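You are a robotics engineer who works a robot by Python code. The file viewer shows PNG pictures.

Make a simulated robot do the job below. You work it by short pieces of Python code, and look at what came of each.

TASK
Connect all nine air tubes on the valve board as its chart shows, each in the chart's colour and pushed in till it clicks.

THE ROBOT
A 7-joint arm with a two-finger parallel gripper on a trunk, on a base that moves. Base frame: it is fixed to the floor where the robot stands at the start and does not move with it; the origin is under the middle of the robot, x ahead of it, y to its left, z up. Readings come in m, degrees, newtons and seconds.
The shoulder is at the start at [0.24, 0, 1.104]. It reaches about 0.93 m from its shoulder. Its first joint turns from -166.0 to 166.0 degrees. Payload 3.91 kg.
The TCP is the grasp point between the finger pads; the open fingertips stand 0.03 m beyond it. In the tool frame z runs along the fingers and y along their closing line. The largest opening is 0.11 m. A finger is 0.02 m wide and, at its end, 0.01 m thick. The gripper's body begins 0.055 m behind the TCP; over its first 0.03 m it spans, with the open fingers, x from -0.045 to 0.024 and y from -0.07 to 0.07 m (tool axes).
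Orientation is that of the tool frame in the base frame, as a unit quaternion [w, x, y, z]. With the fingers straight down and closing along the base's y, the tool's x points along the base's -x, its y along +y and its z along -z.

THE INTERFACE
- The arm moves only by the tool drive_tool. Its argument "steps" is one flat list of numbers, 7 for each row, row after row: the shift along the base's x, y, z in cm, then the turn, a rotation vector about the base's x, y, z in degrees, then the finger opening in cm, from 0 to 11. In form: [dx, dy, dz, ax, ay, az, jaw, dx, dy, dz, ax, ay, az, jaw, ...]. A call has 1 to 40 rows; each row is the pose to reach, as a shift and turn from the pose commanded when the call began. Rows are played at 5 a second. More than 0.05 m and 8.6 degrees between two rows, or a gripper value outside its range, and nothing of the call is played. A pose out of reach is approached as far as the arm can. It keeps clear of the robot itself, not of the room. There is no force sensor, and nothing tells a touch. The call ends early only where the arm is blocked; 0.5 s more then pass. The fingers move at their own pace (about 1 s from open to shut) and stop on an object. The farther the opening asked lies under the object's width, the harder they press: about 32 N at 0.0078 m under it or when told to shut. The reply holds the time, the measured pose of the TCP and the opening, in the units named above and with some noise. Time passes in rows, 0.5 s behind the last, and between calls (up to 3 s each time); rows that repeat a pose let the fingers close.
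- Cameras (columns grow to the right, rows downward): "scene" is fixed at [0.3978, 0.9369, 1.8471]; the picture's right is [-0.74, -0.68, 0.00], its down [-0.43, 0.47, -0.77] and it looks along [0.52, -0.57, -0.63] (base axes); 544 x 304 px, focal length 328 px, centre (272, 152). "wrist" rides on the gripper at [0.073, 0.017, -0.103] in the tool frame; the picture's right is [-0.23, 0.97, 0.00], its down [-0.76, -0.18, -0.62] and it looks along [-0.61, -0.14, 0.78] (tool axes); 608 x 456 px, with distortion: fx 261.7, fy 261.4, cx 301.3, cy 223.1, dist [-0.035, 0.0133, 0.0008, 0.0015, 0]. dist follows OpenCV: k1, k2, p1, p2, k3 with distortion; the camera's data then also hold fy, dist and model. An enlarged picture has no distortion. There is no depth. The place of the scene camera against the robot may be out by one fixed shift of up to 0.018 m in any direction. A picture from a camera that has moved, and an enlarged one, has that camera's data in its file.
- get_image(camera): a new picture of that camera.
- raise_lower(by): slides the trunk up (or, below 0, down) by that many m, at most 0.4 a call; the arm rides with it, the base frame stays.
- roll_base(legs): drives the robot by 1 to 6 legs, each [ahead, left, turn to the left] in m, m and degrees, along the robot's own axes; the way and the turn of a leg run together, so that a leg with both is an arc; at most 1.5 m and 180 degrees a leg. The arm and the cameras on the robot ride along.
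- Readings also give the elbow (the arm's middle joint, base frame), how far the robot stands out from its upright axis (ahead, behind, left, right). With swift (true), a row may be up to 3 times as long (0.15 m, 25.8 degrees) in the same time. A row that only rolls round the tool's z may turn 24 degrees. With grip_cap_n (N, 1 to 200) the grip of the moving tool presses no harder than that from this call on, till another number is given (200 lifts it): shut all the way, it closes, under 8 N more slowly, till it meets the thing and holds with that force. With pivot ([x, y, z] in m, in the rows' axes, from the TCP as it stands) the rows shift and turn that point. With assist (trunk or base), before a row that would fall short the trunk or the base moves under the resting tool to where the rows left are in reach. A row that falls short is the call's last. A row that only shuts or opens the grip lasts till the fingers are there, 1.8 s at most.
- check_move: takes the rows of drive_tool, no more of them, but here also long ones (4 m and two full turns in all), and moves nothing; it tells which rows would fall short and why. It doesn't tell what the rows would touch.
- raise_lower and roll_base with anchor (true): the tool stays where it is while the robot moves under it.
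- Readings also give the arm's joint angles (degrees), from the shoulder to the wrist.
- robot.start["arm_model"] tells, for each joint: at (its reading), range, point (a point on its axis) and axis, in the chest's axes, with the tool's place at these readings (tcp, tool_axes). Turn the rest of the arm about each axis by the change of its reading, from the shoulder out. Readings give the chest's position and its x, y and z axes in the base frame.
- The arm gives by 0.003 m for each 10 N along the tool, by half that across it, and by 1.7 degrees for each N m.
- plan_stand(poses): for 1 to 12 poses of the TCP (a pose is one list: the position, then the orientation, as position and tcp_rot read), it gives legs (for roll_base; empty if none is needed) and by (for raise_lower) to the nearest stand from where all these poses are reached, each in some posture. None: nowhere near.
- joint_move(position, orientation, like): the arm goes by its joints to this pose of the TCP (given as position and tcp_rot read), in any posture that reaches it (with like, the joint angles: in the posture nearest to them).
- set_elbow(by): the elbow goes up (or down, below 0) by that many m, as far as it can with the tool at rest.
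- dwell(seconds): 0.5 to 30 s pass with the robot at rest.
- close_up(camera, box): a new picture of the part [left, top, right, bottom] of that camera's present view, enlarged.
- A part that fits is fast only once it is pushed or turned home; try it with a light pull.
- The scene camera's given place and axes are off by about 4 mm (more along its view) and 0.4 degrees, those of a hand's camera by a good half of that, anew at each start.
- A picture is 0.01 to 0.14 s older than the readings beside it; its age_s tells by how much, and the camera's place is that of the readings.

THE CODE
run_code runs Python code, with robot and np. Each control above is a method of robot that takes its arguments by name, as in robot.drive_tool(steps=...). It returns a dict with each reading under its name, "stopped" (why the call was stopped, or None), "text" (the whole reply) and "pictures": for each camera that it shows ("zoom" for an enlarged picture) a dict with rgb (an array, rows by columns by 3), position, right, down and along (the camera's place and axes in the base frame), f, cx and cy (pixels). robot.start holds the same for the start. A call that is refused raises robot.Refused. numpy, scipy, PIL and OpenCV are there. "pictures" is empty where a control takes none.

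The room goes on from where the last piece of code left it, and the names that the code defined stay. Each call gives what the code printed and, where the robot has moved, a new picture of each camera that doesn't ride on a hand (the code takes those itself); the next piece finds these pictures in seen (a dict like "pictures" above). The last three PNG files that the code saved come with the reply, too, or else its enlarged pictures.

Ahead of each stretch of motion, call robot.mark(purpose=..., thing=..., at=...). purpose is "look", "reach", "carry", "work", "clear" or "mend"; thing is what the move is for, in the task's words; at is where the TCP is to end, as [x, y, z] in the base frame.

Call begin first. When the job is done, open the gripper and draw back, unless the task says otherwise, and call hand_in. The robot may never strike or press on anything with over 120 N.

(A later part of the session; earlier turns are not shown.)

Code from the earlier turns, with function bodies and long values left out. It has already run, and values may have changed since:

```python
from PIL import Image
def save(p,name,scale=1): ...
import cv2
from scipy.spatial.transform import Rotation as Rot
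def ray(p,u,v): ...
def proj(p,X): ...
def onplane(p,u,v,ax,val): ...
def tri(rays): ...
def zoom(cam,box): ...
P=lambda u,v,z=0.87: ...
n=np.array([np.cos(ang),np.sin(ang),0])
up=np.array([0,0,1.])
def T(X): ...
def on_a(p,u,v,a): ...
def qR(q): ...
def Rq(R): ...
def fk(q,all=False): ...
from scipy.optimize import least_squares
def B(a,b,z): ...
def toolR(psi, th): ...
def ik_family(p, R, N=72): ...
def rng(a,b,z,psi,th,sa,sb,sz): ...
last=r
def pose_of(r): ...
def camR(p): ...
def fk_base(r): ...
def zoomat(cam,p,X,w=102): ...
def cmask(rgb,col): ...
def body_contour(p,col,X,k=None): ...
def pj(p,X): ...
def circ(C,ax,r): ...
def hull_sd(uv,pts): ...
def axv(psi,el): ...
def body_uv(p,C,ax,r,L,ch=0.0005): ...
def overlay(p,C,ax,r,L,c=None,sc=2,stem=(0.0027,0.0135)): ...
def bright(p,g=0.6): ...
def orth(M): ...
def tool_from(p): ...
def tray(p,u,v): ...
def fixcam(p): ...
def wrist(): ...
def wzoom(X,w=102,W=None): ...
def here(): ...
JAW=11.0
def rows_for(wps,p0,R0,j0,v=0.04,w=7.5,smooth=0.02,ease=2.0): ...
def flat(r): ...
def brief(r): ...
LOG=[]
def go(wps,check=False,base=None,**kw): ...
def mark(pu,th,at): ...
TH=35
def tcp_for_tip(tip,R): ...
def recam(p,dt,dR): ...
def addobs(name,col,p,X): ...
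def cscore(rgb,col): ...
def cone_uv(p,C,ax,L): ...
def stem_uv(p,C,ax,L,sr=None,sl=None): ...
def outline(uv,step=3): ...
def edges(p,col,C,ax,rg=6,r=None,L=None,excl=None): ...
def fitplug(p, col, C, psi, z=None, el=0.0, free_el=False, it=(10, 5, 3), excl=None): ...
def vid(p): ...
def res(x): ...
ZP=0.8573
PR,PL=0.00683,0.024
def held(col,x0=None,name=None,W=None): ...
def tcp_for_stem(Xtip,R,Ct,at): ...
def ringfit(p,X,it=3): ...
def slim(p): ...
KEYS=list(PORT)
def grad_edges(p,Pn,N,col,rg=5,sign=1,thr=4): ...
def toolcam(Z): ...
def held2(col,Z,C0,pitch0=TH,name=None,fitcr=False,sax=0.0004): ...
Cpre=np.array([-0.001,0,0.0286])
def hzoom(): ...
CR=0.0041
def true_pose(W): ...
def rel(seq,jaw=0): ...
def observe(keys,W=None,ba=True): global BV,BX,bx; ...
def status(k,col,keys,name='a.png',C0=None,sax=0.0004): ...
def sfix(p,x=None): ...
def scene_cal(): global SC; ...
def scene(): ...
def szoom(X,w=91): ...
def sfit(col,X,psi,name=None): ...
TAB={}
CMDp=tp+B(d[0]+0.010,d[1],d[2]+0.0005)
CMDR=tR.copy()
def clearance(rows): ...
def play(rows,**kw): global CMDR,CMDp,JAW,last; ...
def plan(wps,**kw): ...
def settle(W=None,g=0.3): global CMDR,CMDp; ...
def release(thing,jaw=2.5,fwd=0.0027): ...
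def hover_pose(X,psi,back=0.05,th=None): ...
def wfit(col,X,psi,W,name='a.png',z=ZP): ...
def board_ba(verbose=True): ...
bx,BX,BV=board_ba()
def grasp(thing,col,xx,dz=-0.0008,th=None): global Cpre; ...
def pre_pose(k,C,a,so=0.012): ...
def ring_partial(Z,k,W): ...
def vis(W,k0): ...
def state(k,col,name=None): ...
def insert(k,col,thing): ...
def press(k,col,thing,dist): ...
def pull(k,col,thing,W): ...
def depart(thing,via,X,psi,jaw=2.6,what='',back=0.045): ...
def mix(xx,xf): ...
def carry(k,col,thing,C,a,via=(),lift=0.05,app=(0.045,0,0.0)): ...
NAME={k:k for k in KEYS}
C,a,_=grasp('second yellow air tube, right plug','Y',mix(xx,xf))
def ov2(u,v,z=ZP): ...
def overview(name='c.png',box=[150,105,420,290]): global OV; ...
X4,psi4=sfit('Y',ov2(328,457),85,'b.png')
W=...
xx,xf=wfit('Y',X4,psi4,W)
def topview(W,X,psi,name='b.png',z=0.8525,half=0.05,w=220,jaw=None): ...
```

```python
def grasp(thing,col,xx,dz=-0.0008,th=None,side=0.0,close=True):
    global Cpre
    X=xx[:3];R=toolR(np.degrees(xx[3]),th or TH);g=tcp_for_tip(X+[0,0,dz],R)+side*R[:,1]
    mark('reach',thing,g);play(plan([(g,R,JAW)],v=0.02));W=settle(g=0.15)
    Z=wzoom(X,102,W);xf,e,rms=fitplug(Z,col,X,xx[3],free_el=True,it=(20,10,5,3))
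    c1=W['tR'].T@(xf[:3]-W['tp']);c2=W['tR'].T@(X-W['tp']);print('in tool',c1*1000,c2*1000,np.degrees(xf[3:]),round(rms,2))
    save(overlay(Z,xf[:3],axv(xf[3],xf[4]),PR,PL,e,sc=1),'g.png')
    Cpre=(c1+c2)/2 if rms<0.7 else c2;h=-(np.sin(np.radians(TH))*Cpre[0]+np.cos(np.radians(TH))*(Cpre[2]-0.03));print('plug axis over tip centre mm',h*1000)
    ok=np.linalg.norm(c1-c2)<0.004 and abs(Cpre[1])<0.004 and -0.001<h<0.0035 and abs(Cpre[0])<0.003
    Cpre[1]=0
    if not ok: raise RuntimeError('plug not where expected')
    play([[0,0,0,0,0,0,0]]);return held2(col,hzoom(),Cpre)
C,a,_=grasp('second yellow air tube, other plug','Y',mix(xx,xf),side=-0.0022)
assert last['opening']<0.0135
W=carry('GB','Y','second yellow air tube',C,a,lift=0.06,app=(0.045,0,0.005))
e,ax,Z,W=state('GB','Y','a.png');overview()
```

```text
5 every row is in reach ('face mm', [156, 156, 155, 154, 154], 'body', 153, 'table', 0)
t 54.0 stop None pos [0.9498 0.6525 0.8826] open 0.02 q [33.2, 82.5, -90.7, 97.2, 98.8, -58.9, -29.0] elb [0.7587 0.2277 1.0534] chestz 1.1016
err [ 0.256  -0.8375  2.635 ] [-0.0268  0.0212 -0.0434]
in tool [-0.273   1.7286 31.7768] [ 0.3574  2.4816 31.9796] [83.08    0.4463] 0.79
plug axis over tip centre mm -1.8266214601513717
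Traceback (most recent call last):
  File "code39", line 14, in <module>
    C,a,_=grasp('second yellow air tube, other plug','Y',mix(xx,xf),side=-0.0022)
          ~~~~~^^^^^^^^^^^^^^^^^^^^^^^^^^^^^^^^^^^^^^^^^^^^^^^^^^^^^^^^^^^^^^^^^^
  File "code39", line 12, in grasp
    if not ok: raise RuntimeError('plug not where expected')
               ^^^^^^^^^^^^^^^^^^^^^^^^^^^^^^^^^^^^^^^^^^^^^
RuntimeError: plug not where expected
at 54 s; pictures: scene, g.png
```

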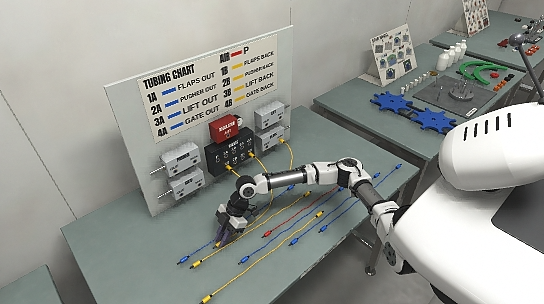

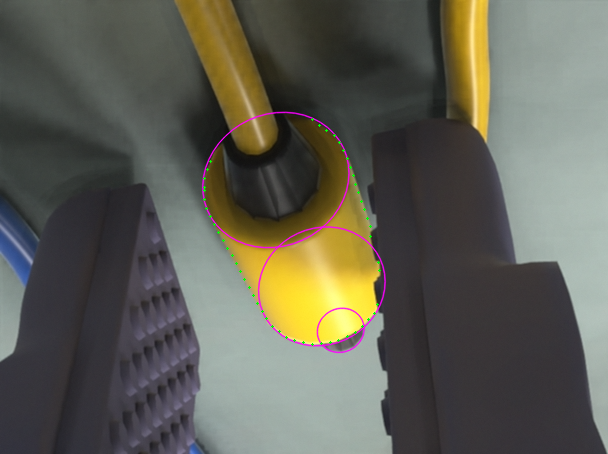

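```python
W=wrist();print(T(W['tp']-CMDp)*1000);X=mix(xx,xf)[:3];print(W['tR'].T@(X-W['tp'])*1000)
save(bright(wzoom(X,102,W),0.7),'a.png',2);save(szoom(X,60),'b.png',2)
for t in LOG[-12:]: print([s for s in t.split('\n') if s.startswith(('chest pos','trunk','clock'))])
```

```text
[ 0.2602 -0.4943  2.2755]
[ 0.5431  2.4812 31.8868]
['clock: 34.3', 'trunk travel left (down, up): [-0.619, 0.064]', 'chest position: [0.3772, 0.3576, 1.1051]']
['clock: 35.1', 'trunk travel left (down, up): [-0.619, 0.064]', 'chest position: [0.3775, 0.3588, 1.1053]']
['clock: 39.0', 'trunk travel left (down, up): [-0.619, 0.064]', 'chest position: [0.3779, 0.3577, 1.1017]']
['clock: 40.5', 'trunk travel left (down, up): [-0.619, 0.064]', 'chest position: [0.3767, 0.3576, 1.1012]']
['clock: 41.2', 'trunk travel left (down, up): [-0.619, 0.064]', 'chest position: [0.3767, 0.3576, 1.1012]']
['clock: 45.5', 'trunk travel left (down, up): [-0.619, 0.064]', 'chest position: [0.3773, 0.358, 1.1037]']
['clock: 46.6', 'trunk travel left (down, up): [-0.619, 0.064]', 'chest position: [0.3769, 0.358, 1.1038]']
['clock: 47.5', 'trunk travel left (down, up): [-0.619, 0.064]', 'chest position: [0.3762, 0.3585, 1.1034]']
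['clock: 48.2', 'trunk travel left (down, up): [-0.619, 0.064]', 'chest position: [0.3778, 0.3575, 1.1025]']
['clock: 49.1', 'trunk travel left (down, up): [-0.619, 0.064]', 'chest position: [0.3775, 0.3587, 1.104]']
['clock: 52.7', 'trunk travel left (down, up): [-0.619, 0.064]', 'chest position: [0.3779, 0.3585, 1.1046]']
['clock: 54.0', 'trunk travel left (down, up): [-0.619, 0.064]', 'chest position: [0.3773, 0.358, 1.1016]']
at 55 s; pictures: a.png, b.png
```

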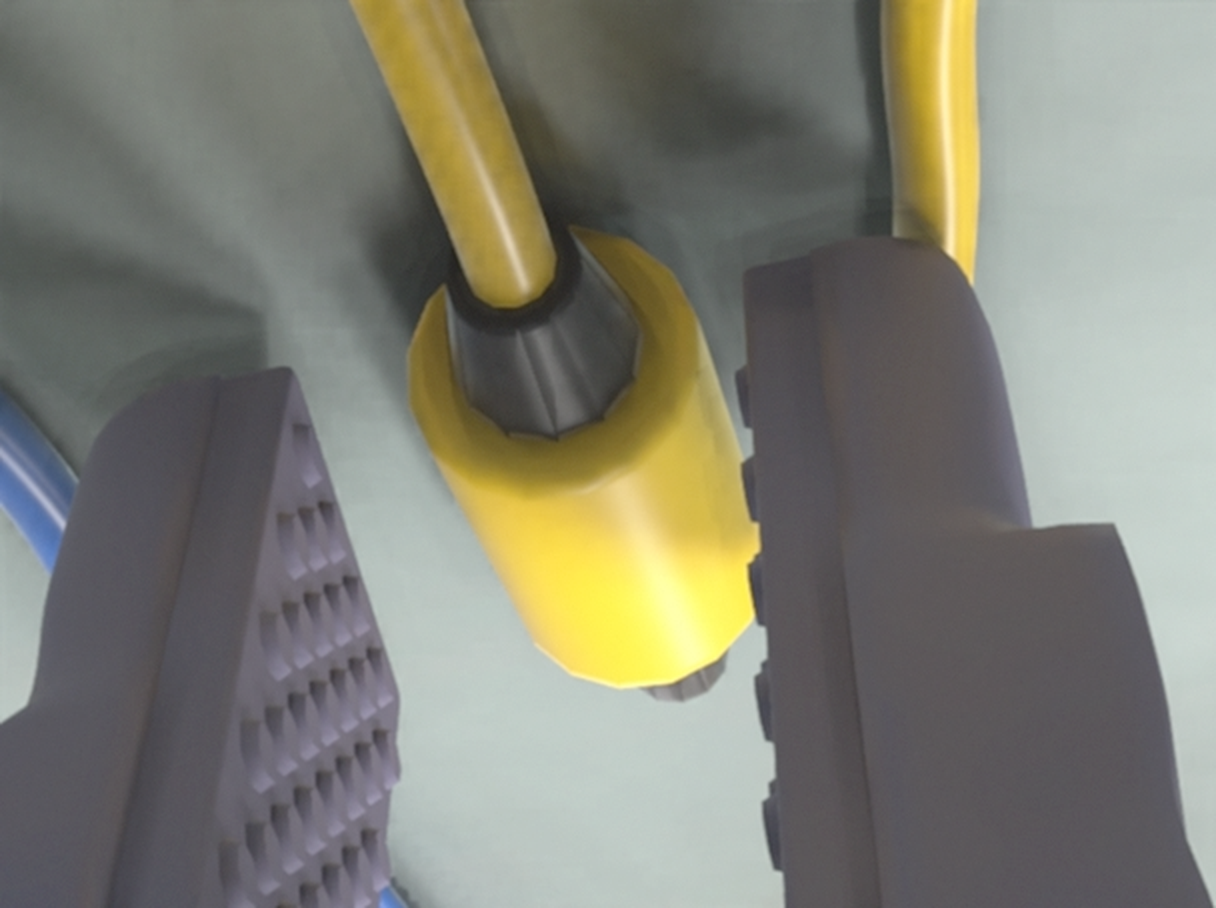

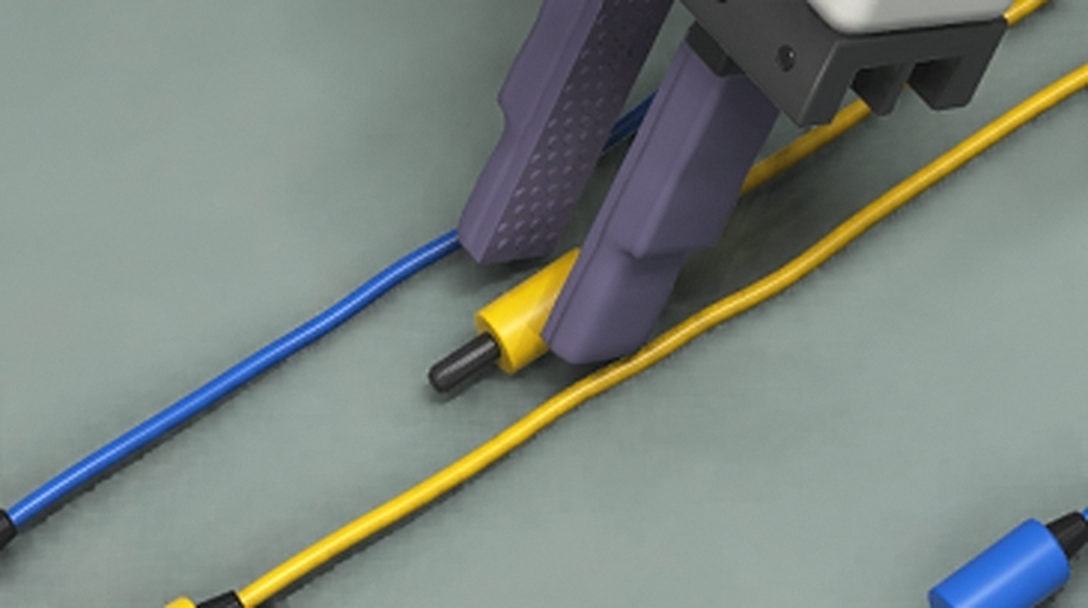

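```python
def hgt(c): return -(np.sin(np.radians(TH))*c[0]+np.cos(np.radians(TH))*(c[2]-0.03))
def look_grasp(col,X,psi):
    W=wrist();Z=wzoom(X,102,W);xf,e,rms=fitplug(Z,col,X,psi,free_el=True,it=(20,10,5,3))
    c1=W['tR'].T@(xf[:3]-W['tp']);c2=W['tR'].T@(X-W['tp']);c=(c1+c2)/2 if rms<0.9 else c2
    print('in tool',c1*1000,c2*1000,np.degrees(xf[3:]),round(rms,2),'h mm',round(hgt(c)*1000,2))
    save(overlay(Z,xf[:3],axv(xf[3],xf[4]),PR,PL,e,sc=1),'g.png');return c,np.linalg.norm(c1-c2)
def finish_grasp(col,X,psi):
    global Cpre
    c,dv=look_grasp(col,X,psi)
    if hgt(c)<-0.0004:
        play([[0,0,(hgt(c)-0.0008)*100,0,0,0,JAW]]);c,dv=look_grasp(col,X,psi)
    ok=dv<0.004 and abs(c[1])<0.004 and -0.0008<hgt(c)<0.0035 and abs(c[0])<0.003
    Cpre=c.copy();Cpre[1]=0
    if not ok: raise RuntimeError('plug not where expected')
    play([[0,0,0,0,0,0,0]]);assert 0.011<last['opening']<0.0137
    return held2(col,hzoom(),Cpre)
def grasp(thing,col,xx,dz=-0.001,th=None,side=0.0):
    X=xx[:3];R=toolR(np.degrees(xx[3]),th or TH);g=tcp_for_tip(X+[0,0,dz],R)+side*R[:,1]
    mark('reach',thing,g);play(plan([(g,R,JAW)],v=0.02));W=settle(g=0.15)
    return finish_grasp(col,X,xx[3])
C,a,_=finish_grasp('Y',X,xx[3])
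W=carry('GB','Y','second yellow air tube',C,a,lift=0.06,app=(0.045,0,0.005))
e,ax,Z,W=state('GB','Y','a.png');overview()
```

```text
in tool [-0.0932  1.7523 31.6187] [ 0.5431  2.4812 31.8868] [83.0317  0.4064] 0.82 h mm -1.56
t 55.4 stop None pos [0.9499 0.6527 0.8823] open 0.02 q [33.1, 82.4, -90.6, 97.0, 98.9, -59.0, -29.2] elb [0.7598 0.2264 1.0545] chestz 1.1016
in tool [-0.3589  1.7365 31.4803] [ 0.3344  2.4925 31.6196] [83.0118  0.4051] 0.87 h mm -1.26
Traceback (most recent call last):
  File "code41", line 22, in <module>
    C,a,_=finish_grasp('Y',X,xx[3])
          ~~~~~~~~~~~~^^^^^^^^^^^^^
  File "code41", line 15, in finish_grasp
    if not ok: raise RuntimeError('plug not where expected')
               ^^^^^^^^^^^^^^^^^^^^^^^^^^^^^^^^^^^^^^^^^^^^^
RuntimeError: plug not where expected
at 56 s; pictures: scene, g.png
```

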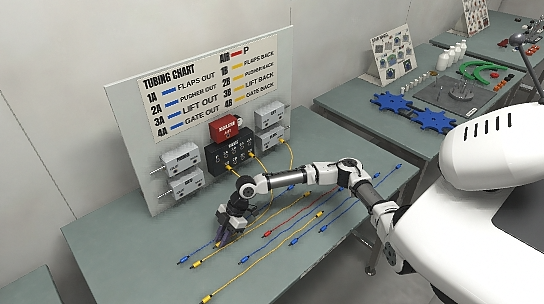

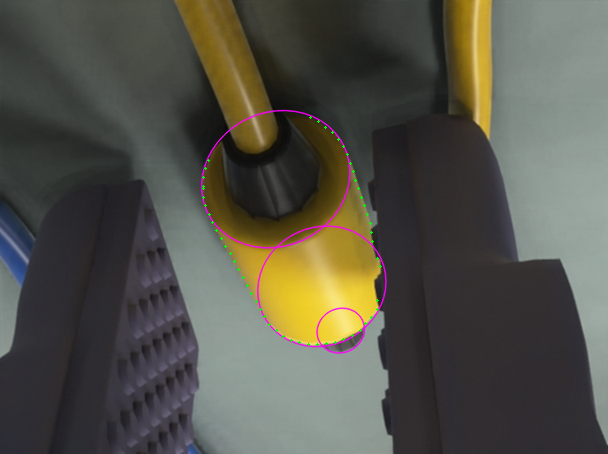

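```python
W=wrist();print(T(W['tp']-CMDp)*1000,T(Rot.from_matrix(W['tR']@CMDR.T).as_rotvec(degrees=True)))
mark('mend','second yellow air tube, other plug',CMDp+0.002*up)
sv=list(-0.0008*CMDR[:,1]*100+np.array([0,0,0.2]))
play([sv+[0,0,0,1.6],sv+[0,0,0,1.6]])
W=wrist();print(T(W['tp']-CMDp)*1000,T(Rot.from_matrix(W['tR']@CMDR.T).as_rotvec(degrees=True)))
c,dv=look_grasp('Y',X-0.002*CMDR[:,1],xx[3]);save(szoom(X,60),'b.png',2)
```

```text
[ 0.3077 -0.609   4.2158] [0.047  0.1241 0.0247]
t 57.9 stop None pos [0.9504 0.6529 0.8836] open 0.0159 q [33.3, 82.3, -90.5, 97.3, 98.6, -58.9, -29.3] elb [0.7571 0.2293 1.0515] chestz 1.1015
[-2.9549 -0.674   2.5176] [ 0.1475 -0.1523  0.2075]
in tool [-21.9366  -3.9067  71.9897] [ 0.3804 -1.8926 31.9301] [68.2684 52.3728] 1.25 h mm -1.8
at 58 s; pictures: scene, g.png, b.png
```

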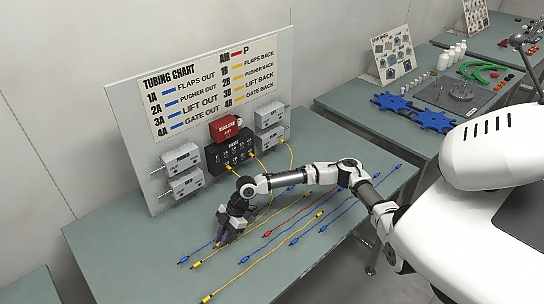

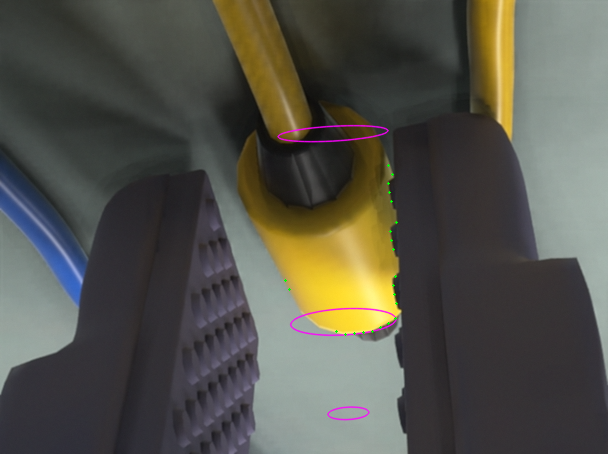

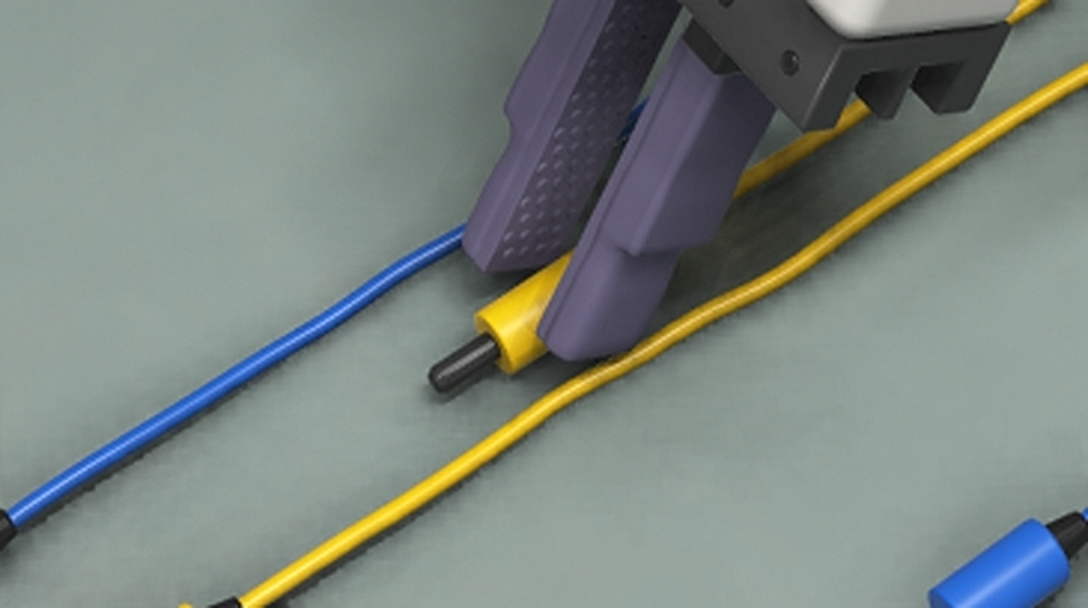

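```python
mark('mend','second yellow air tube, other plug',CMDp)
play([[0,0,0.45,0,0,0,1.6],[0,0,0.45,0,0,0,1.6],[0,0,0.2,0,0,0,1.6],[0,0,0,0,0,0,1.6]])
W=wrist();print(T(W['tp']-CMDp)*1000,T(Rot.from_matrix(W['tR']@CMDR.T).as_rotvec(degrees=True)),T(W['tp']))
Z=hzoom();save(Z,'a.png',2);save(szoom(X,60),'b.png',2)
```

```text
t 59.0 stop None pos [0.9511 0.6538 0.8831] open 0.0163 q [33.2, 82.1, -90.4, 97.2, 98.3, -58.8, -29.3] elb [0.7586 0.225  1.05  ] chestz 1.1016
[-0.6647  0.4428  1.5079] [ 0.3059 -0.3333  0.1863] [0.9505 0.6537 0.8825]
at 59 s; pictures: scene, a.png, b.png
```

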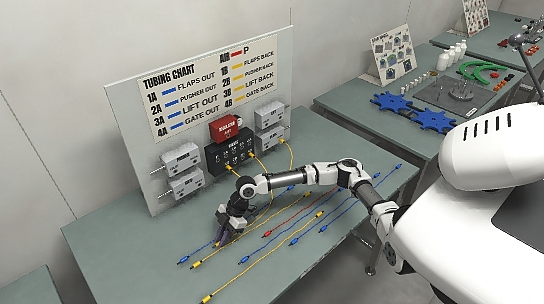

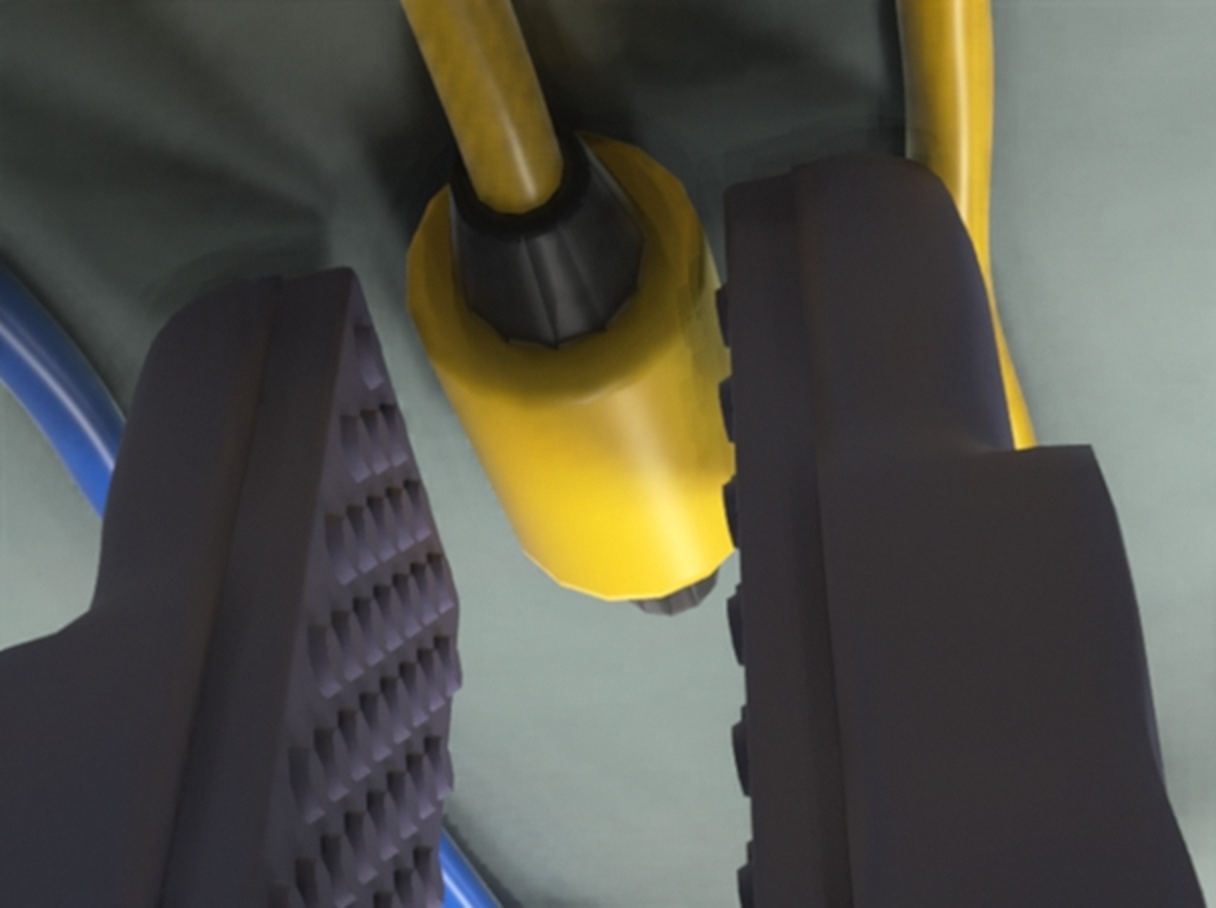

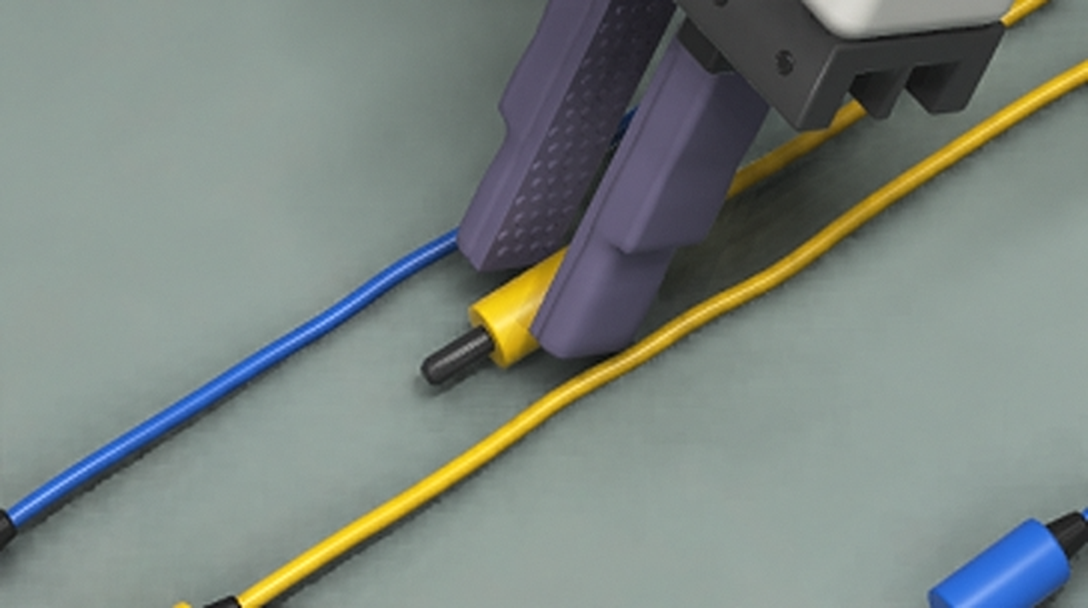

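```python
mark('reach','second yellow air tube, other plug',CMDp)
play([[0,0,-0.15,0,0,0,1.6]])
W=wrist();print(T(W['tp']-CMDp)*1000,T(W['tp']))
X=X+0.002*n
c,dv=look_grasp('Y',X,xx[3]);Cpre=c.copy();Cpre[1]=0
play([[0,0,0,0,0,0,0]])
W=wrist();print(T(W['tp']-CMDp)*1000,T(W['tp']),W['tR'].T@(X-W['tp']))
C,a,_=held2('Y',hzoom(),Cpre,name='a.png');print(hgt(C))
```

```text
t 59.2 stop None pos [0.9511 0.6538 0.883 ] open 0.0163 q [33.2, 82.1, -90.4, 97.2, 98.3, -58.9, -29.3] elb [0.7586 0.225  1.05  ] chestz 1.1016
[-0.6846  0.3731  2.8789] [0.9505 0.6536 0.8824]
in tool [ 0.3605  0.5536 31.3454] [ 0.6844  0.4141 30.3895] [81.704   0.7545] 0.56 h mm -1.01
t 60.0 stop None pos [0.952  0.6522 0.8818] open 0.0127 q [33.2, 82.0, -90.4, 97.0, 98.5, -59.1, -29.3] elb [0.7594 0.2264 1.0485] chestz 1.1015
[-0.7298  0.3151  2.3214] [0.9504 0.6536 0.8819] [0.0003 0.0003 0.03  ]
held C [ 0.4596 -0.0026 30.091 ] pitch 35.09 yaw -1.52 cr 4.11 95 42 med 0.30 tip [-20.8074  -0.6915  45.0323]
-0.00033820770441059245
at 60 s; pictures: scene, g.png, a.png
```

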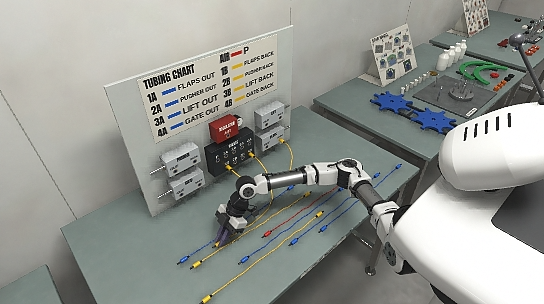

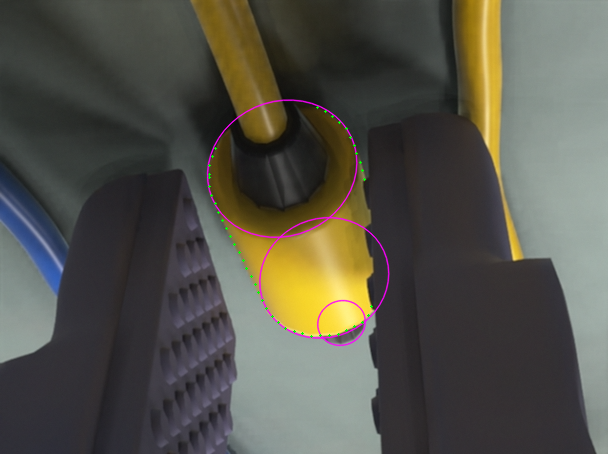

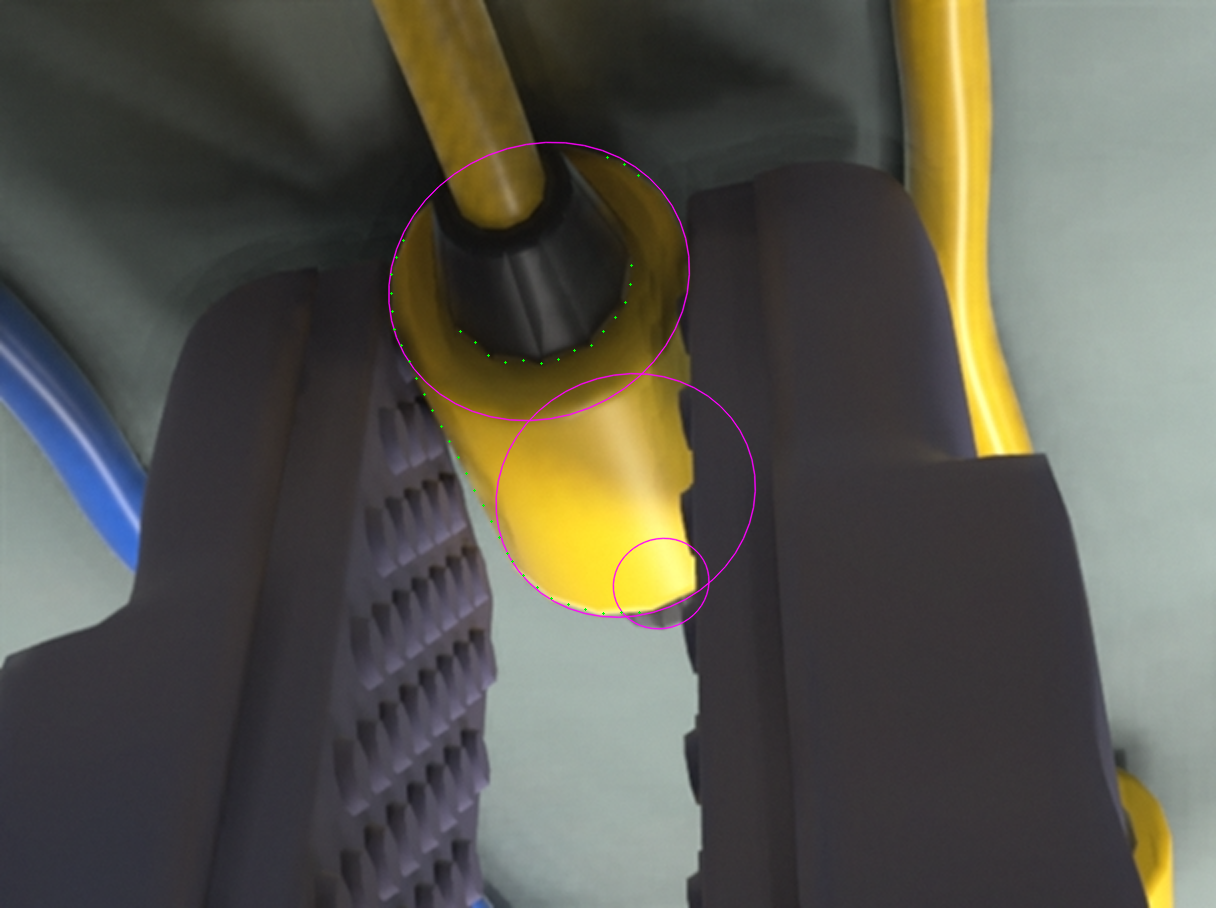

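```python
W=carry('GB','Y','second yellow air tube',C,a,lift=0.06,app=(0.045,0,0.005))
e,ax,Z,W=state('GB','Y','a.png');overview()
```

```text
19 every row is in reach ('face mm', [153, 153, 152, 148, 141, 134, 129, 125, 121, 118, 112, 103, 94, 86, 78, 66, 48, 34, 29], 'body', 53, 'table', 6)
t 64.3 stop None pos [1.1219 0.5953 0.9588] open 0.0126 q [19.8, 98.1, -96.2, 79.6, 67.1, -68.9, 66.4] elb [0.7899 0.3043 1.1486] chestz 1.1012
err [ 0.4664 -0.8893 -0.8891] [-0.1376 -0.005   0.0086]
held C [ 0.4416  0.0053 30.3906] pitch 35.16 yaw -0.97 cr 4.12 88 43 med 0.47 tip [-20.8117  -0.4329  45.3606]
  tip-port [-11.003    0.2862  -1.1122] axis deg [-0.9511 -0.0502] give [ 0.685  -0.0701 -1.0778] rot [-0.0879 -0.0114  0.012 ]
at 64 s; pictures: scene, b.png, a.png, c.png
```

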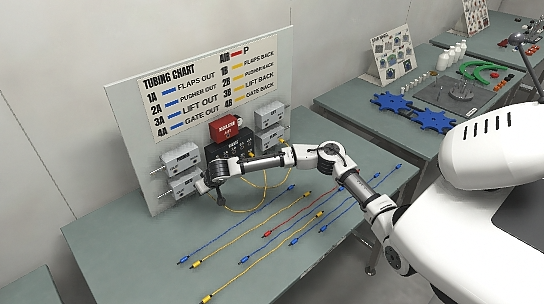

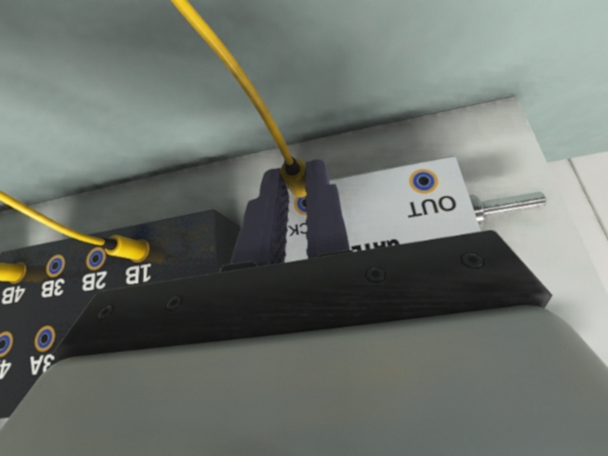

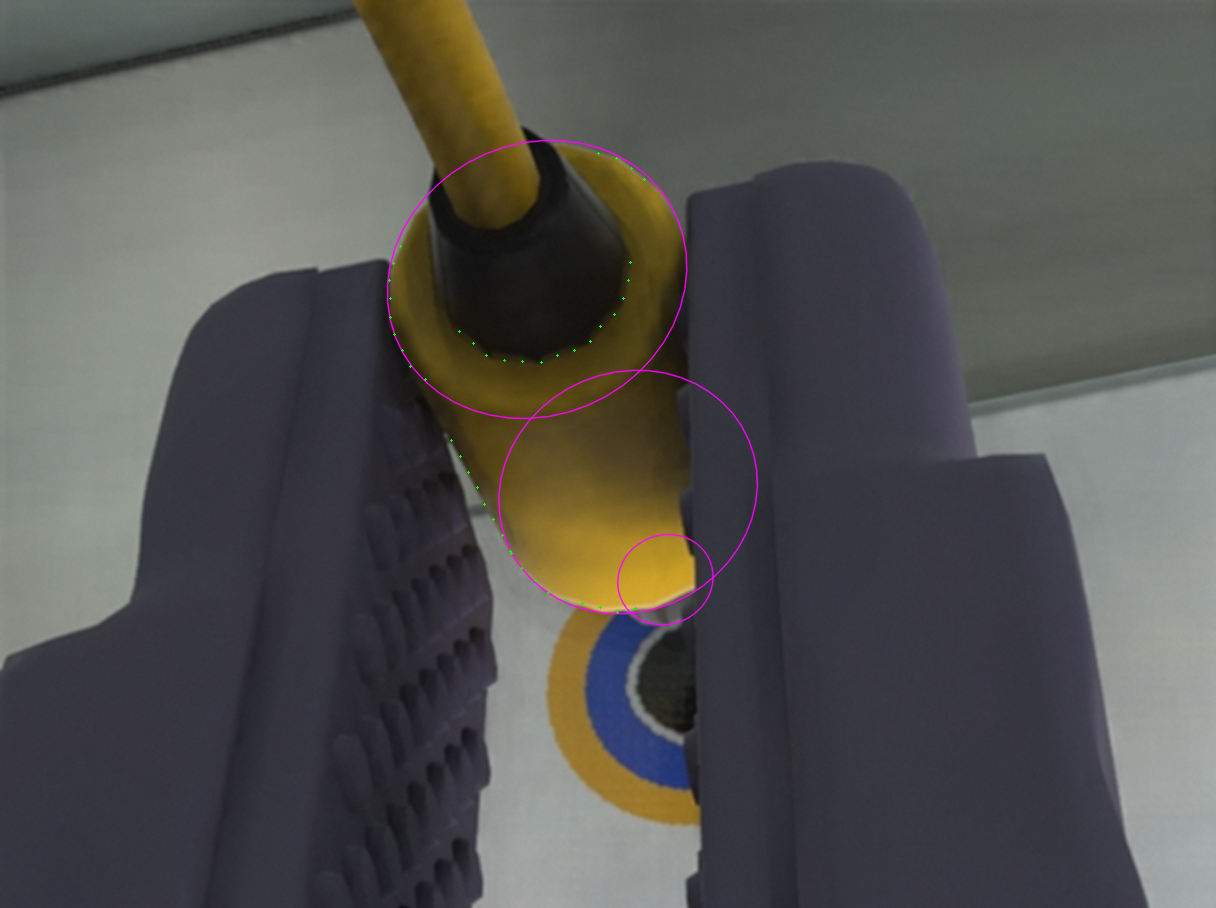

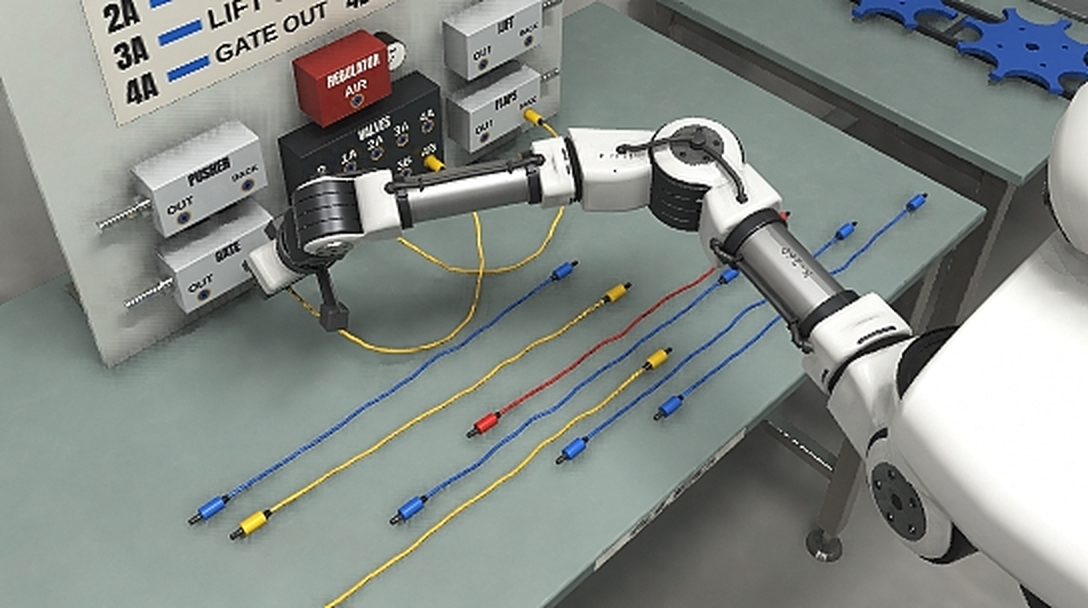

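```python
insert('GB','Y','second yellow air tube at GATE BACK')
X5,psi5=sfit('Y',TAB['Y3L'],85)
W=depart('second yellow air tube in GATE BACK',[(1.0,0.66,1.0,40)],X5,psi5,jaw=2.4,what='third yellow air tube, left plug',back=0.04)
xx,xf=wfit('Y',X5,psi5,W);topview(W,mix(xx,xf)[:3],np.degrees(xx[3]));overview()
```

```text
held C [ 0.4294  0.0042 30.3994] pitch 35.14 yaw -0.92 cr 4.12 88 43 med 0.48 tip [-20.8283  -0.4145  45.364 ]
  tip-port [-10.9834   0.1314  -1.2771] axis deg [-0.9086 -0.0351] give [ 0.6883 -0.0522 -1.1139] rot [-0.0859 -0.0113  0.0115]
ring (array([-0.1378, -0.1384]), 66, np.float64(0.01402881535555187))
t 65.5 stop None pos [1.137  0.5957 0.9617] open 0.0126 q [17.9, 97.4, -95.7, 74.9, 67.8, -68.6, 63.4] elb [0.7933 0.3188 1.1446] chestz 1.1012
held C [ 0.3907  0.0023 30.4072] pitch 34.87 yaw -0.91 cr 4.15 78 44 med 0.47 tip [-20.9396  -0.4112  45.2681]
  tip-port [4.369  0.2976 1.0829] axis deg [-1.1324  0.1127] give [-0.9206  0.277  -0.4767] rot [-0.1386  0.1209 -0.2244]
t 66.3 stop None pos [1.1461 0.596  0.9613] open 0.0126 q [16.4, 97.2, -96.2, 71.3, 69.1, -68.1, 61.1] elb [0.7948 0.322  1.1459] chestz 1.1058
held C [ 0.4154  0.0037 30.3597] pitch 34.75 yaw -0.79 cr 4.13 78 43 med 0.43 tip [-20.9448  -0.3558  45.179 ]
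  tip-port [12.945   0.0394  0.7938] axis deg [-0.9394 -0.5   ] give [-6.5367  0.1019 -0.2752] rot [-0.3905  0.8499 -0.1495]
t 67.0 stop None pos [1.1459 0.5944 0.9604] open 0.0126 q [17.3, 97.2, -96.1, 73.2, 67.6, -67.6, 62.6] elb [0.7927 0.32   1.146 ] chestz 1.1037
held C [ 0.4058  0.0194 30.3837] pitch 34.79 yaw -0.74 cr 4.12 75 43 med 0.36 tip [-20.9444  -0.3178  45.2179]
  tip-port [13.257   0.0505  1.2066] axis deg [-0.8502  0.5906] give [ 2.8267 -0.0421 -0.5823] rot [-0.0052 -0.2862 -0.1098]
OK GB
scene plug [0.935  0.7719 0.8573] 82.04810058132712 41 0.55
t 67.8 stop None pos [1.147  0.5966 0.9609] open 0.0251 q [17.0, 97.0, -96.0, 72.5, 67.8, -67.6, 62.2] elb [0.7922 0.3227 1.1469] chestz 1.104
16 every row is in reach ('face mm', [8, 20, 35, 51, 67, 83, 100, 117, 128, 135, 140, 146, 154, 162, 169, 171], 'body', 33, 'table', 34)
t 71.5 stop None pos [0.9342 0.7325 0.9135] open 0.0251 q [23.4, 84.7, -88.7, 95.8, 94.9, -58.1, -18.0] elb [0.784  0.2843 1.0734] chestz 1.105
err [-1.4799 -0.193  -0.5284] [-0.0316 -0.2881  0.0018]
plug [0.9338 0.7717 0.8573] 82.56 132 0.42 | free [0.9338 0.7715 0.8574] [82.7145  0.6749] 0.3
at 71 s; pictures: scene, a.png, b.png, c.png
```

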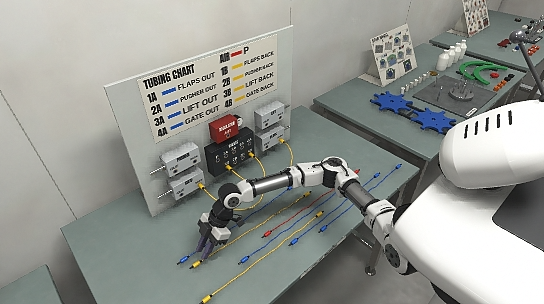

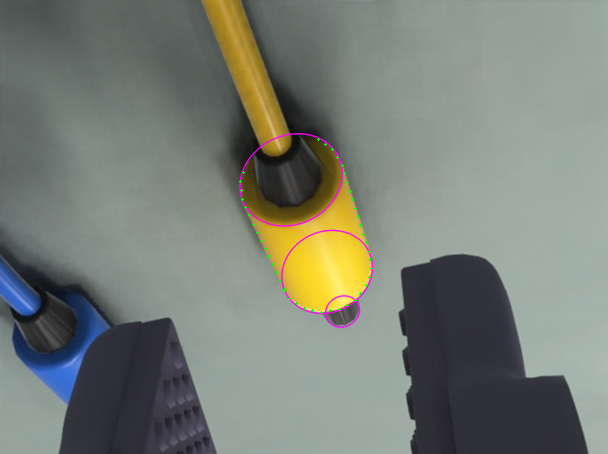

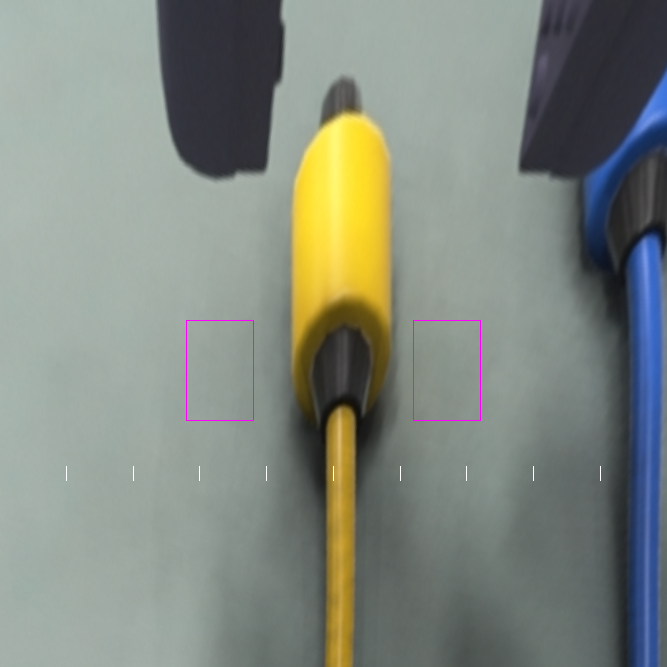

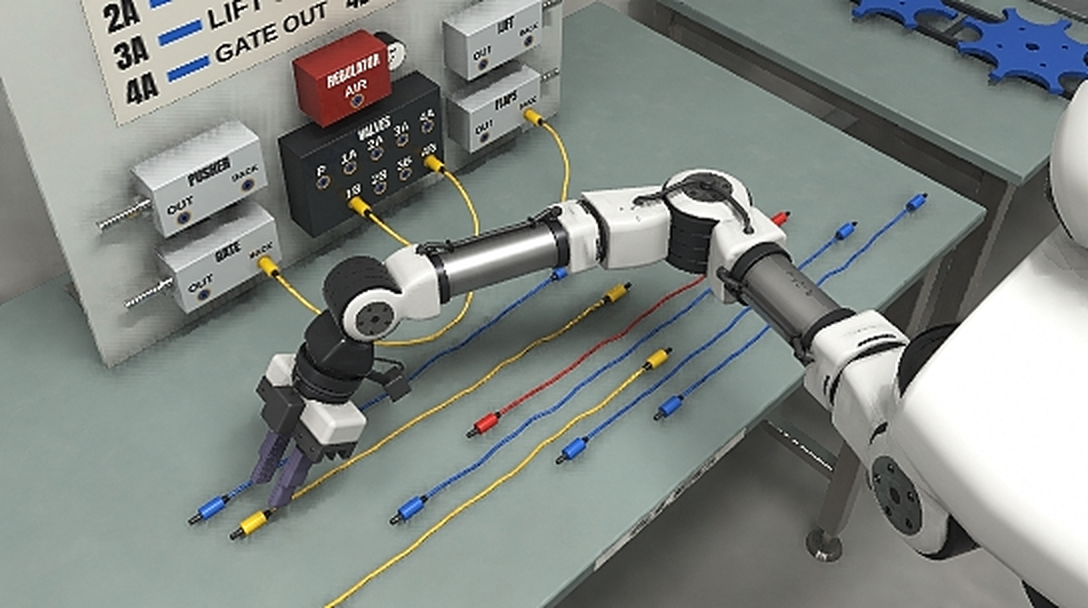

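```python
COL={k:('R' if k in('P','AIR') else 'Y' if k[1]=='B' else 'B') for k in KEYS}
def seat(k,Z):
    def un(x): return BX[k]-n*(PL/2+x[0])
    x=np.array([0.0])
    for rg in (6,4,3):
        Pn,N=outline(body_uv(Z,un(x),n,PR,PL),1.5);kk=hull_sd(cone_uv(Z,un(x),n,PL),Pn)>2
        kk&=hull_sd(pj(Z,circ(BX[k],n,0.0092)),Pn)>2
        e1=grad_edges(Z,Pn[kk],N[kk],COL[k],rg,1)
        Pn,N=outline(pj(Z,circ(un(x)-n*PL/2,n,CR)),1.5);kk=hull_sd(pj(Z,np.vstack([circ(un(x)-n*(PL/2+0.003),n,0.0038),circ(un(x)-n*(PL/2+0.008),n,0.003)])),Pn)>1.5
        e2=grad_edges(Z,Pn[kk],N[kk],COL[k],rg,-1,3)
        o=least_squares(lambda y:np.concatenate([hull_sd(body_uv(Z,un(y),n,PR,PL),e1),hull_sd(pj(Z,circ(un(y)-n*PL/2,n,CR)),e2) if len(e2) else []]),x,loss='soft_l1',f_scale=0.5,x_scale=0.001);x=o.x
    return round(x[0]*1000,2),len(e1),len(e2),round(float(np.median(np.abs(o.fun))),2)
def tiles(ks,name='t.png',cam='scene'):
    ims=[]
    for k in ks:
        Z=szoom(BX[k]-0.012*n);u,v=pj(Z,BX[k]-0.012*n)[0];print(k,seat(k,Z))
        ims.append(cv2.resize(cv2.getRectSubPix(Z['rgb'],(80,80),(float(u),float(v))),None,fx=3.5,fy=3.5,interpolation=cv2.INTER_CUBIC))
    while len(ims)%4: ims.append(ims[0]*0)
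    save(np.vstack([np.hstack(ims[i:i+4]) for i in range(0,len(ims),4)]),name)
tiles(['FB','1B','4B','GB'])
C,a,_=grasp('third yellow air tube, left plug','Y',mix(xx,xf))
W=carry('PB','Y','third yellow air tube',C,a,lift=0.06,app=(0.045,0,0.0))
e,ax,Z,W=state('PB','Y','a.png');tiles(['FB'],'t2.png') if False else None;overview()
Image.open('t.png').save('t3.png')
```

```text
FB (np.float64(-0.36), 27, 10, 1.27)
1B (np.float64(0.49), 30, 13, 0.7)
4B (np.float64(-0.02), 28, 11, 0.88)
GB (np.float64(0.62), 33, 12, 1.06)
5 every row is in reach ('face mm', [172, 172, 171, 171, 171], 'body', 171, 'table', 0)
t 72.7 stop None pos [0.9327 0.7543 0.8787] open 0.0251 q [20.1, 82.5, -91.0, 92.5, 93.4, -55.7, -18.9] elb [0.7908 0.3039 1.0568] chestz 1.1033
err [-0.0334 -0.7875 -0.3423] [ 0.197   0.1146 -0.083 ]
in tool [-0.9273 -1.3029 28.6622] [-1.323  -0.0381 29.3569] [82.4718 -0.0103] 0.38 h mm 1.46
t 73.5 stop None pos [0.9328 0.7543 0.8786] open 0.0125 q [20.1, 82.5, -91.0, 92.5, 93.4, -55.7, -18.9] elb [0.7908 0.3039 1.0568] chestz 1.1033
held C [-0.937   0.0746 28.9854] pitch 35.12 yaw -0.06 cr 4.10 92 42 med 0.43 tip [-22.2029   0.0462  43.9439]
19 every row is in reach ('face mm', [171, 171, 170, 165, 157, 149, 142, 136, 131, 127, 119, 109, 99, 89, 80, 66, 48, 34, 30], 'body', 54, 'table', 7)
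t 77.7 stop None pos [1.1205 0.5947 1.078 ] open 0.0125 q [19.0, 108.0, -91.1, 75.1, 77.7, -74.4, 59.7] elb [0.7734 0.3144 1.2131] chestz 1.1012
err [-0.6643  0.8102 -0.4299] [-0.0576 -0.1444  0.0692]
held C [-1.033   0.1359 28.967 ] pitch 31.10 yaw 0.24 cr 4.12 91 44 med 0.45 tip [-23.2958   0.2426  42.3968]
  tip-port [-12.2307   1.38     2.1537] axis deg [0.3125 4.1702] give [-0.0537  0.7867 -0.1572] rot [-0.0305 -0.1067  0.0536]
at 78 s; pictures: scene, a.png, c.png, t3.png
```

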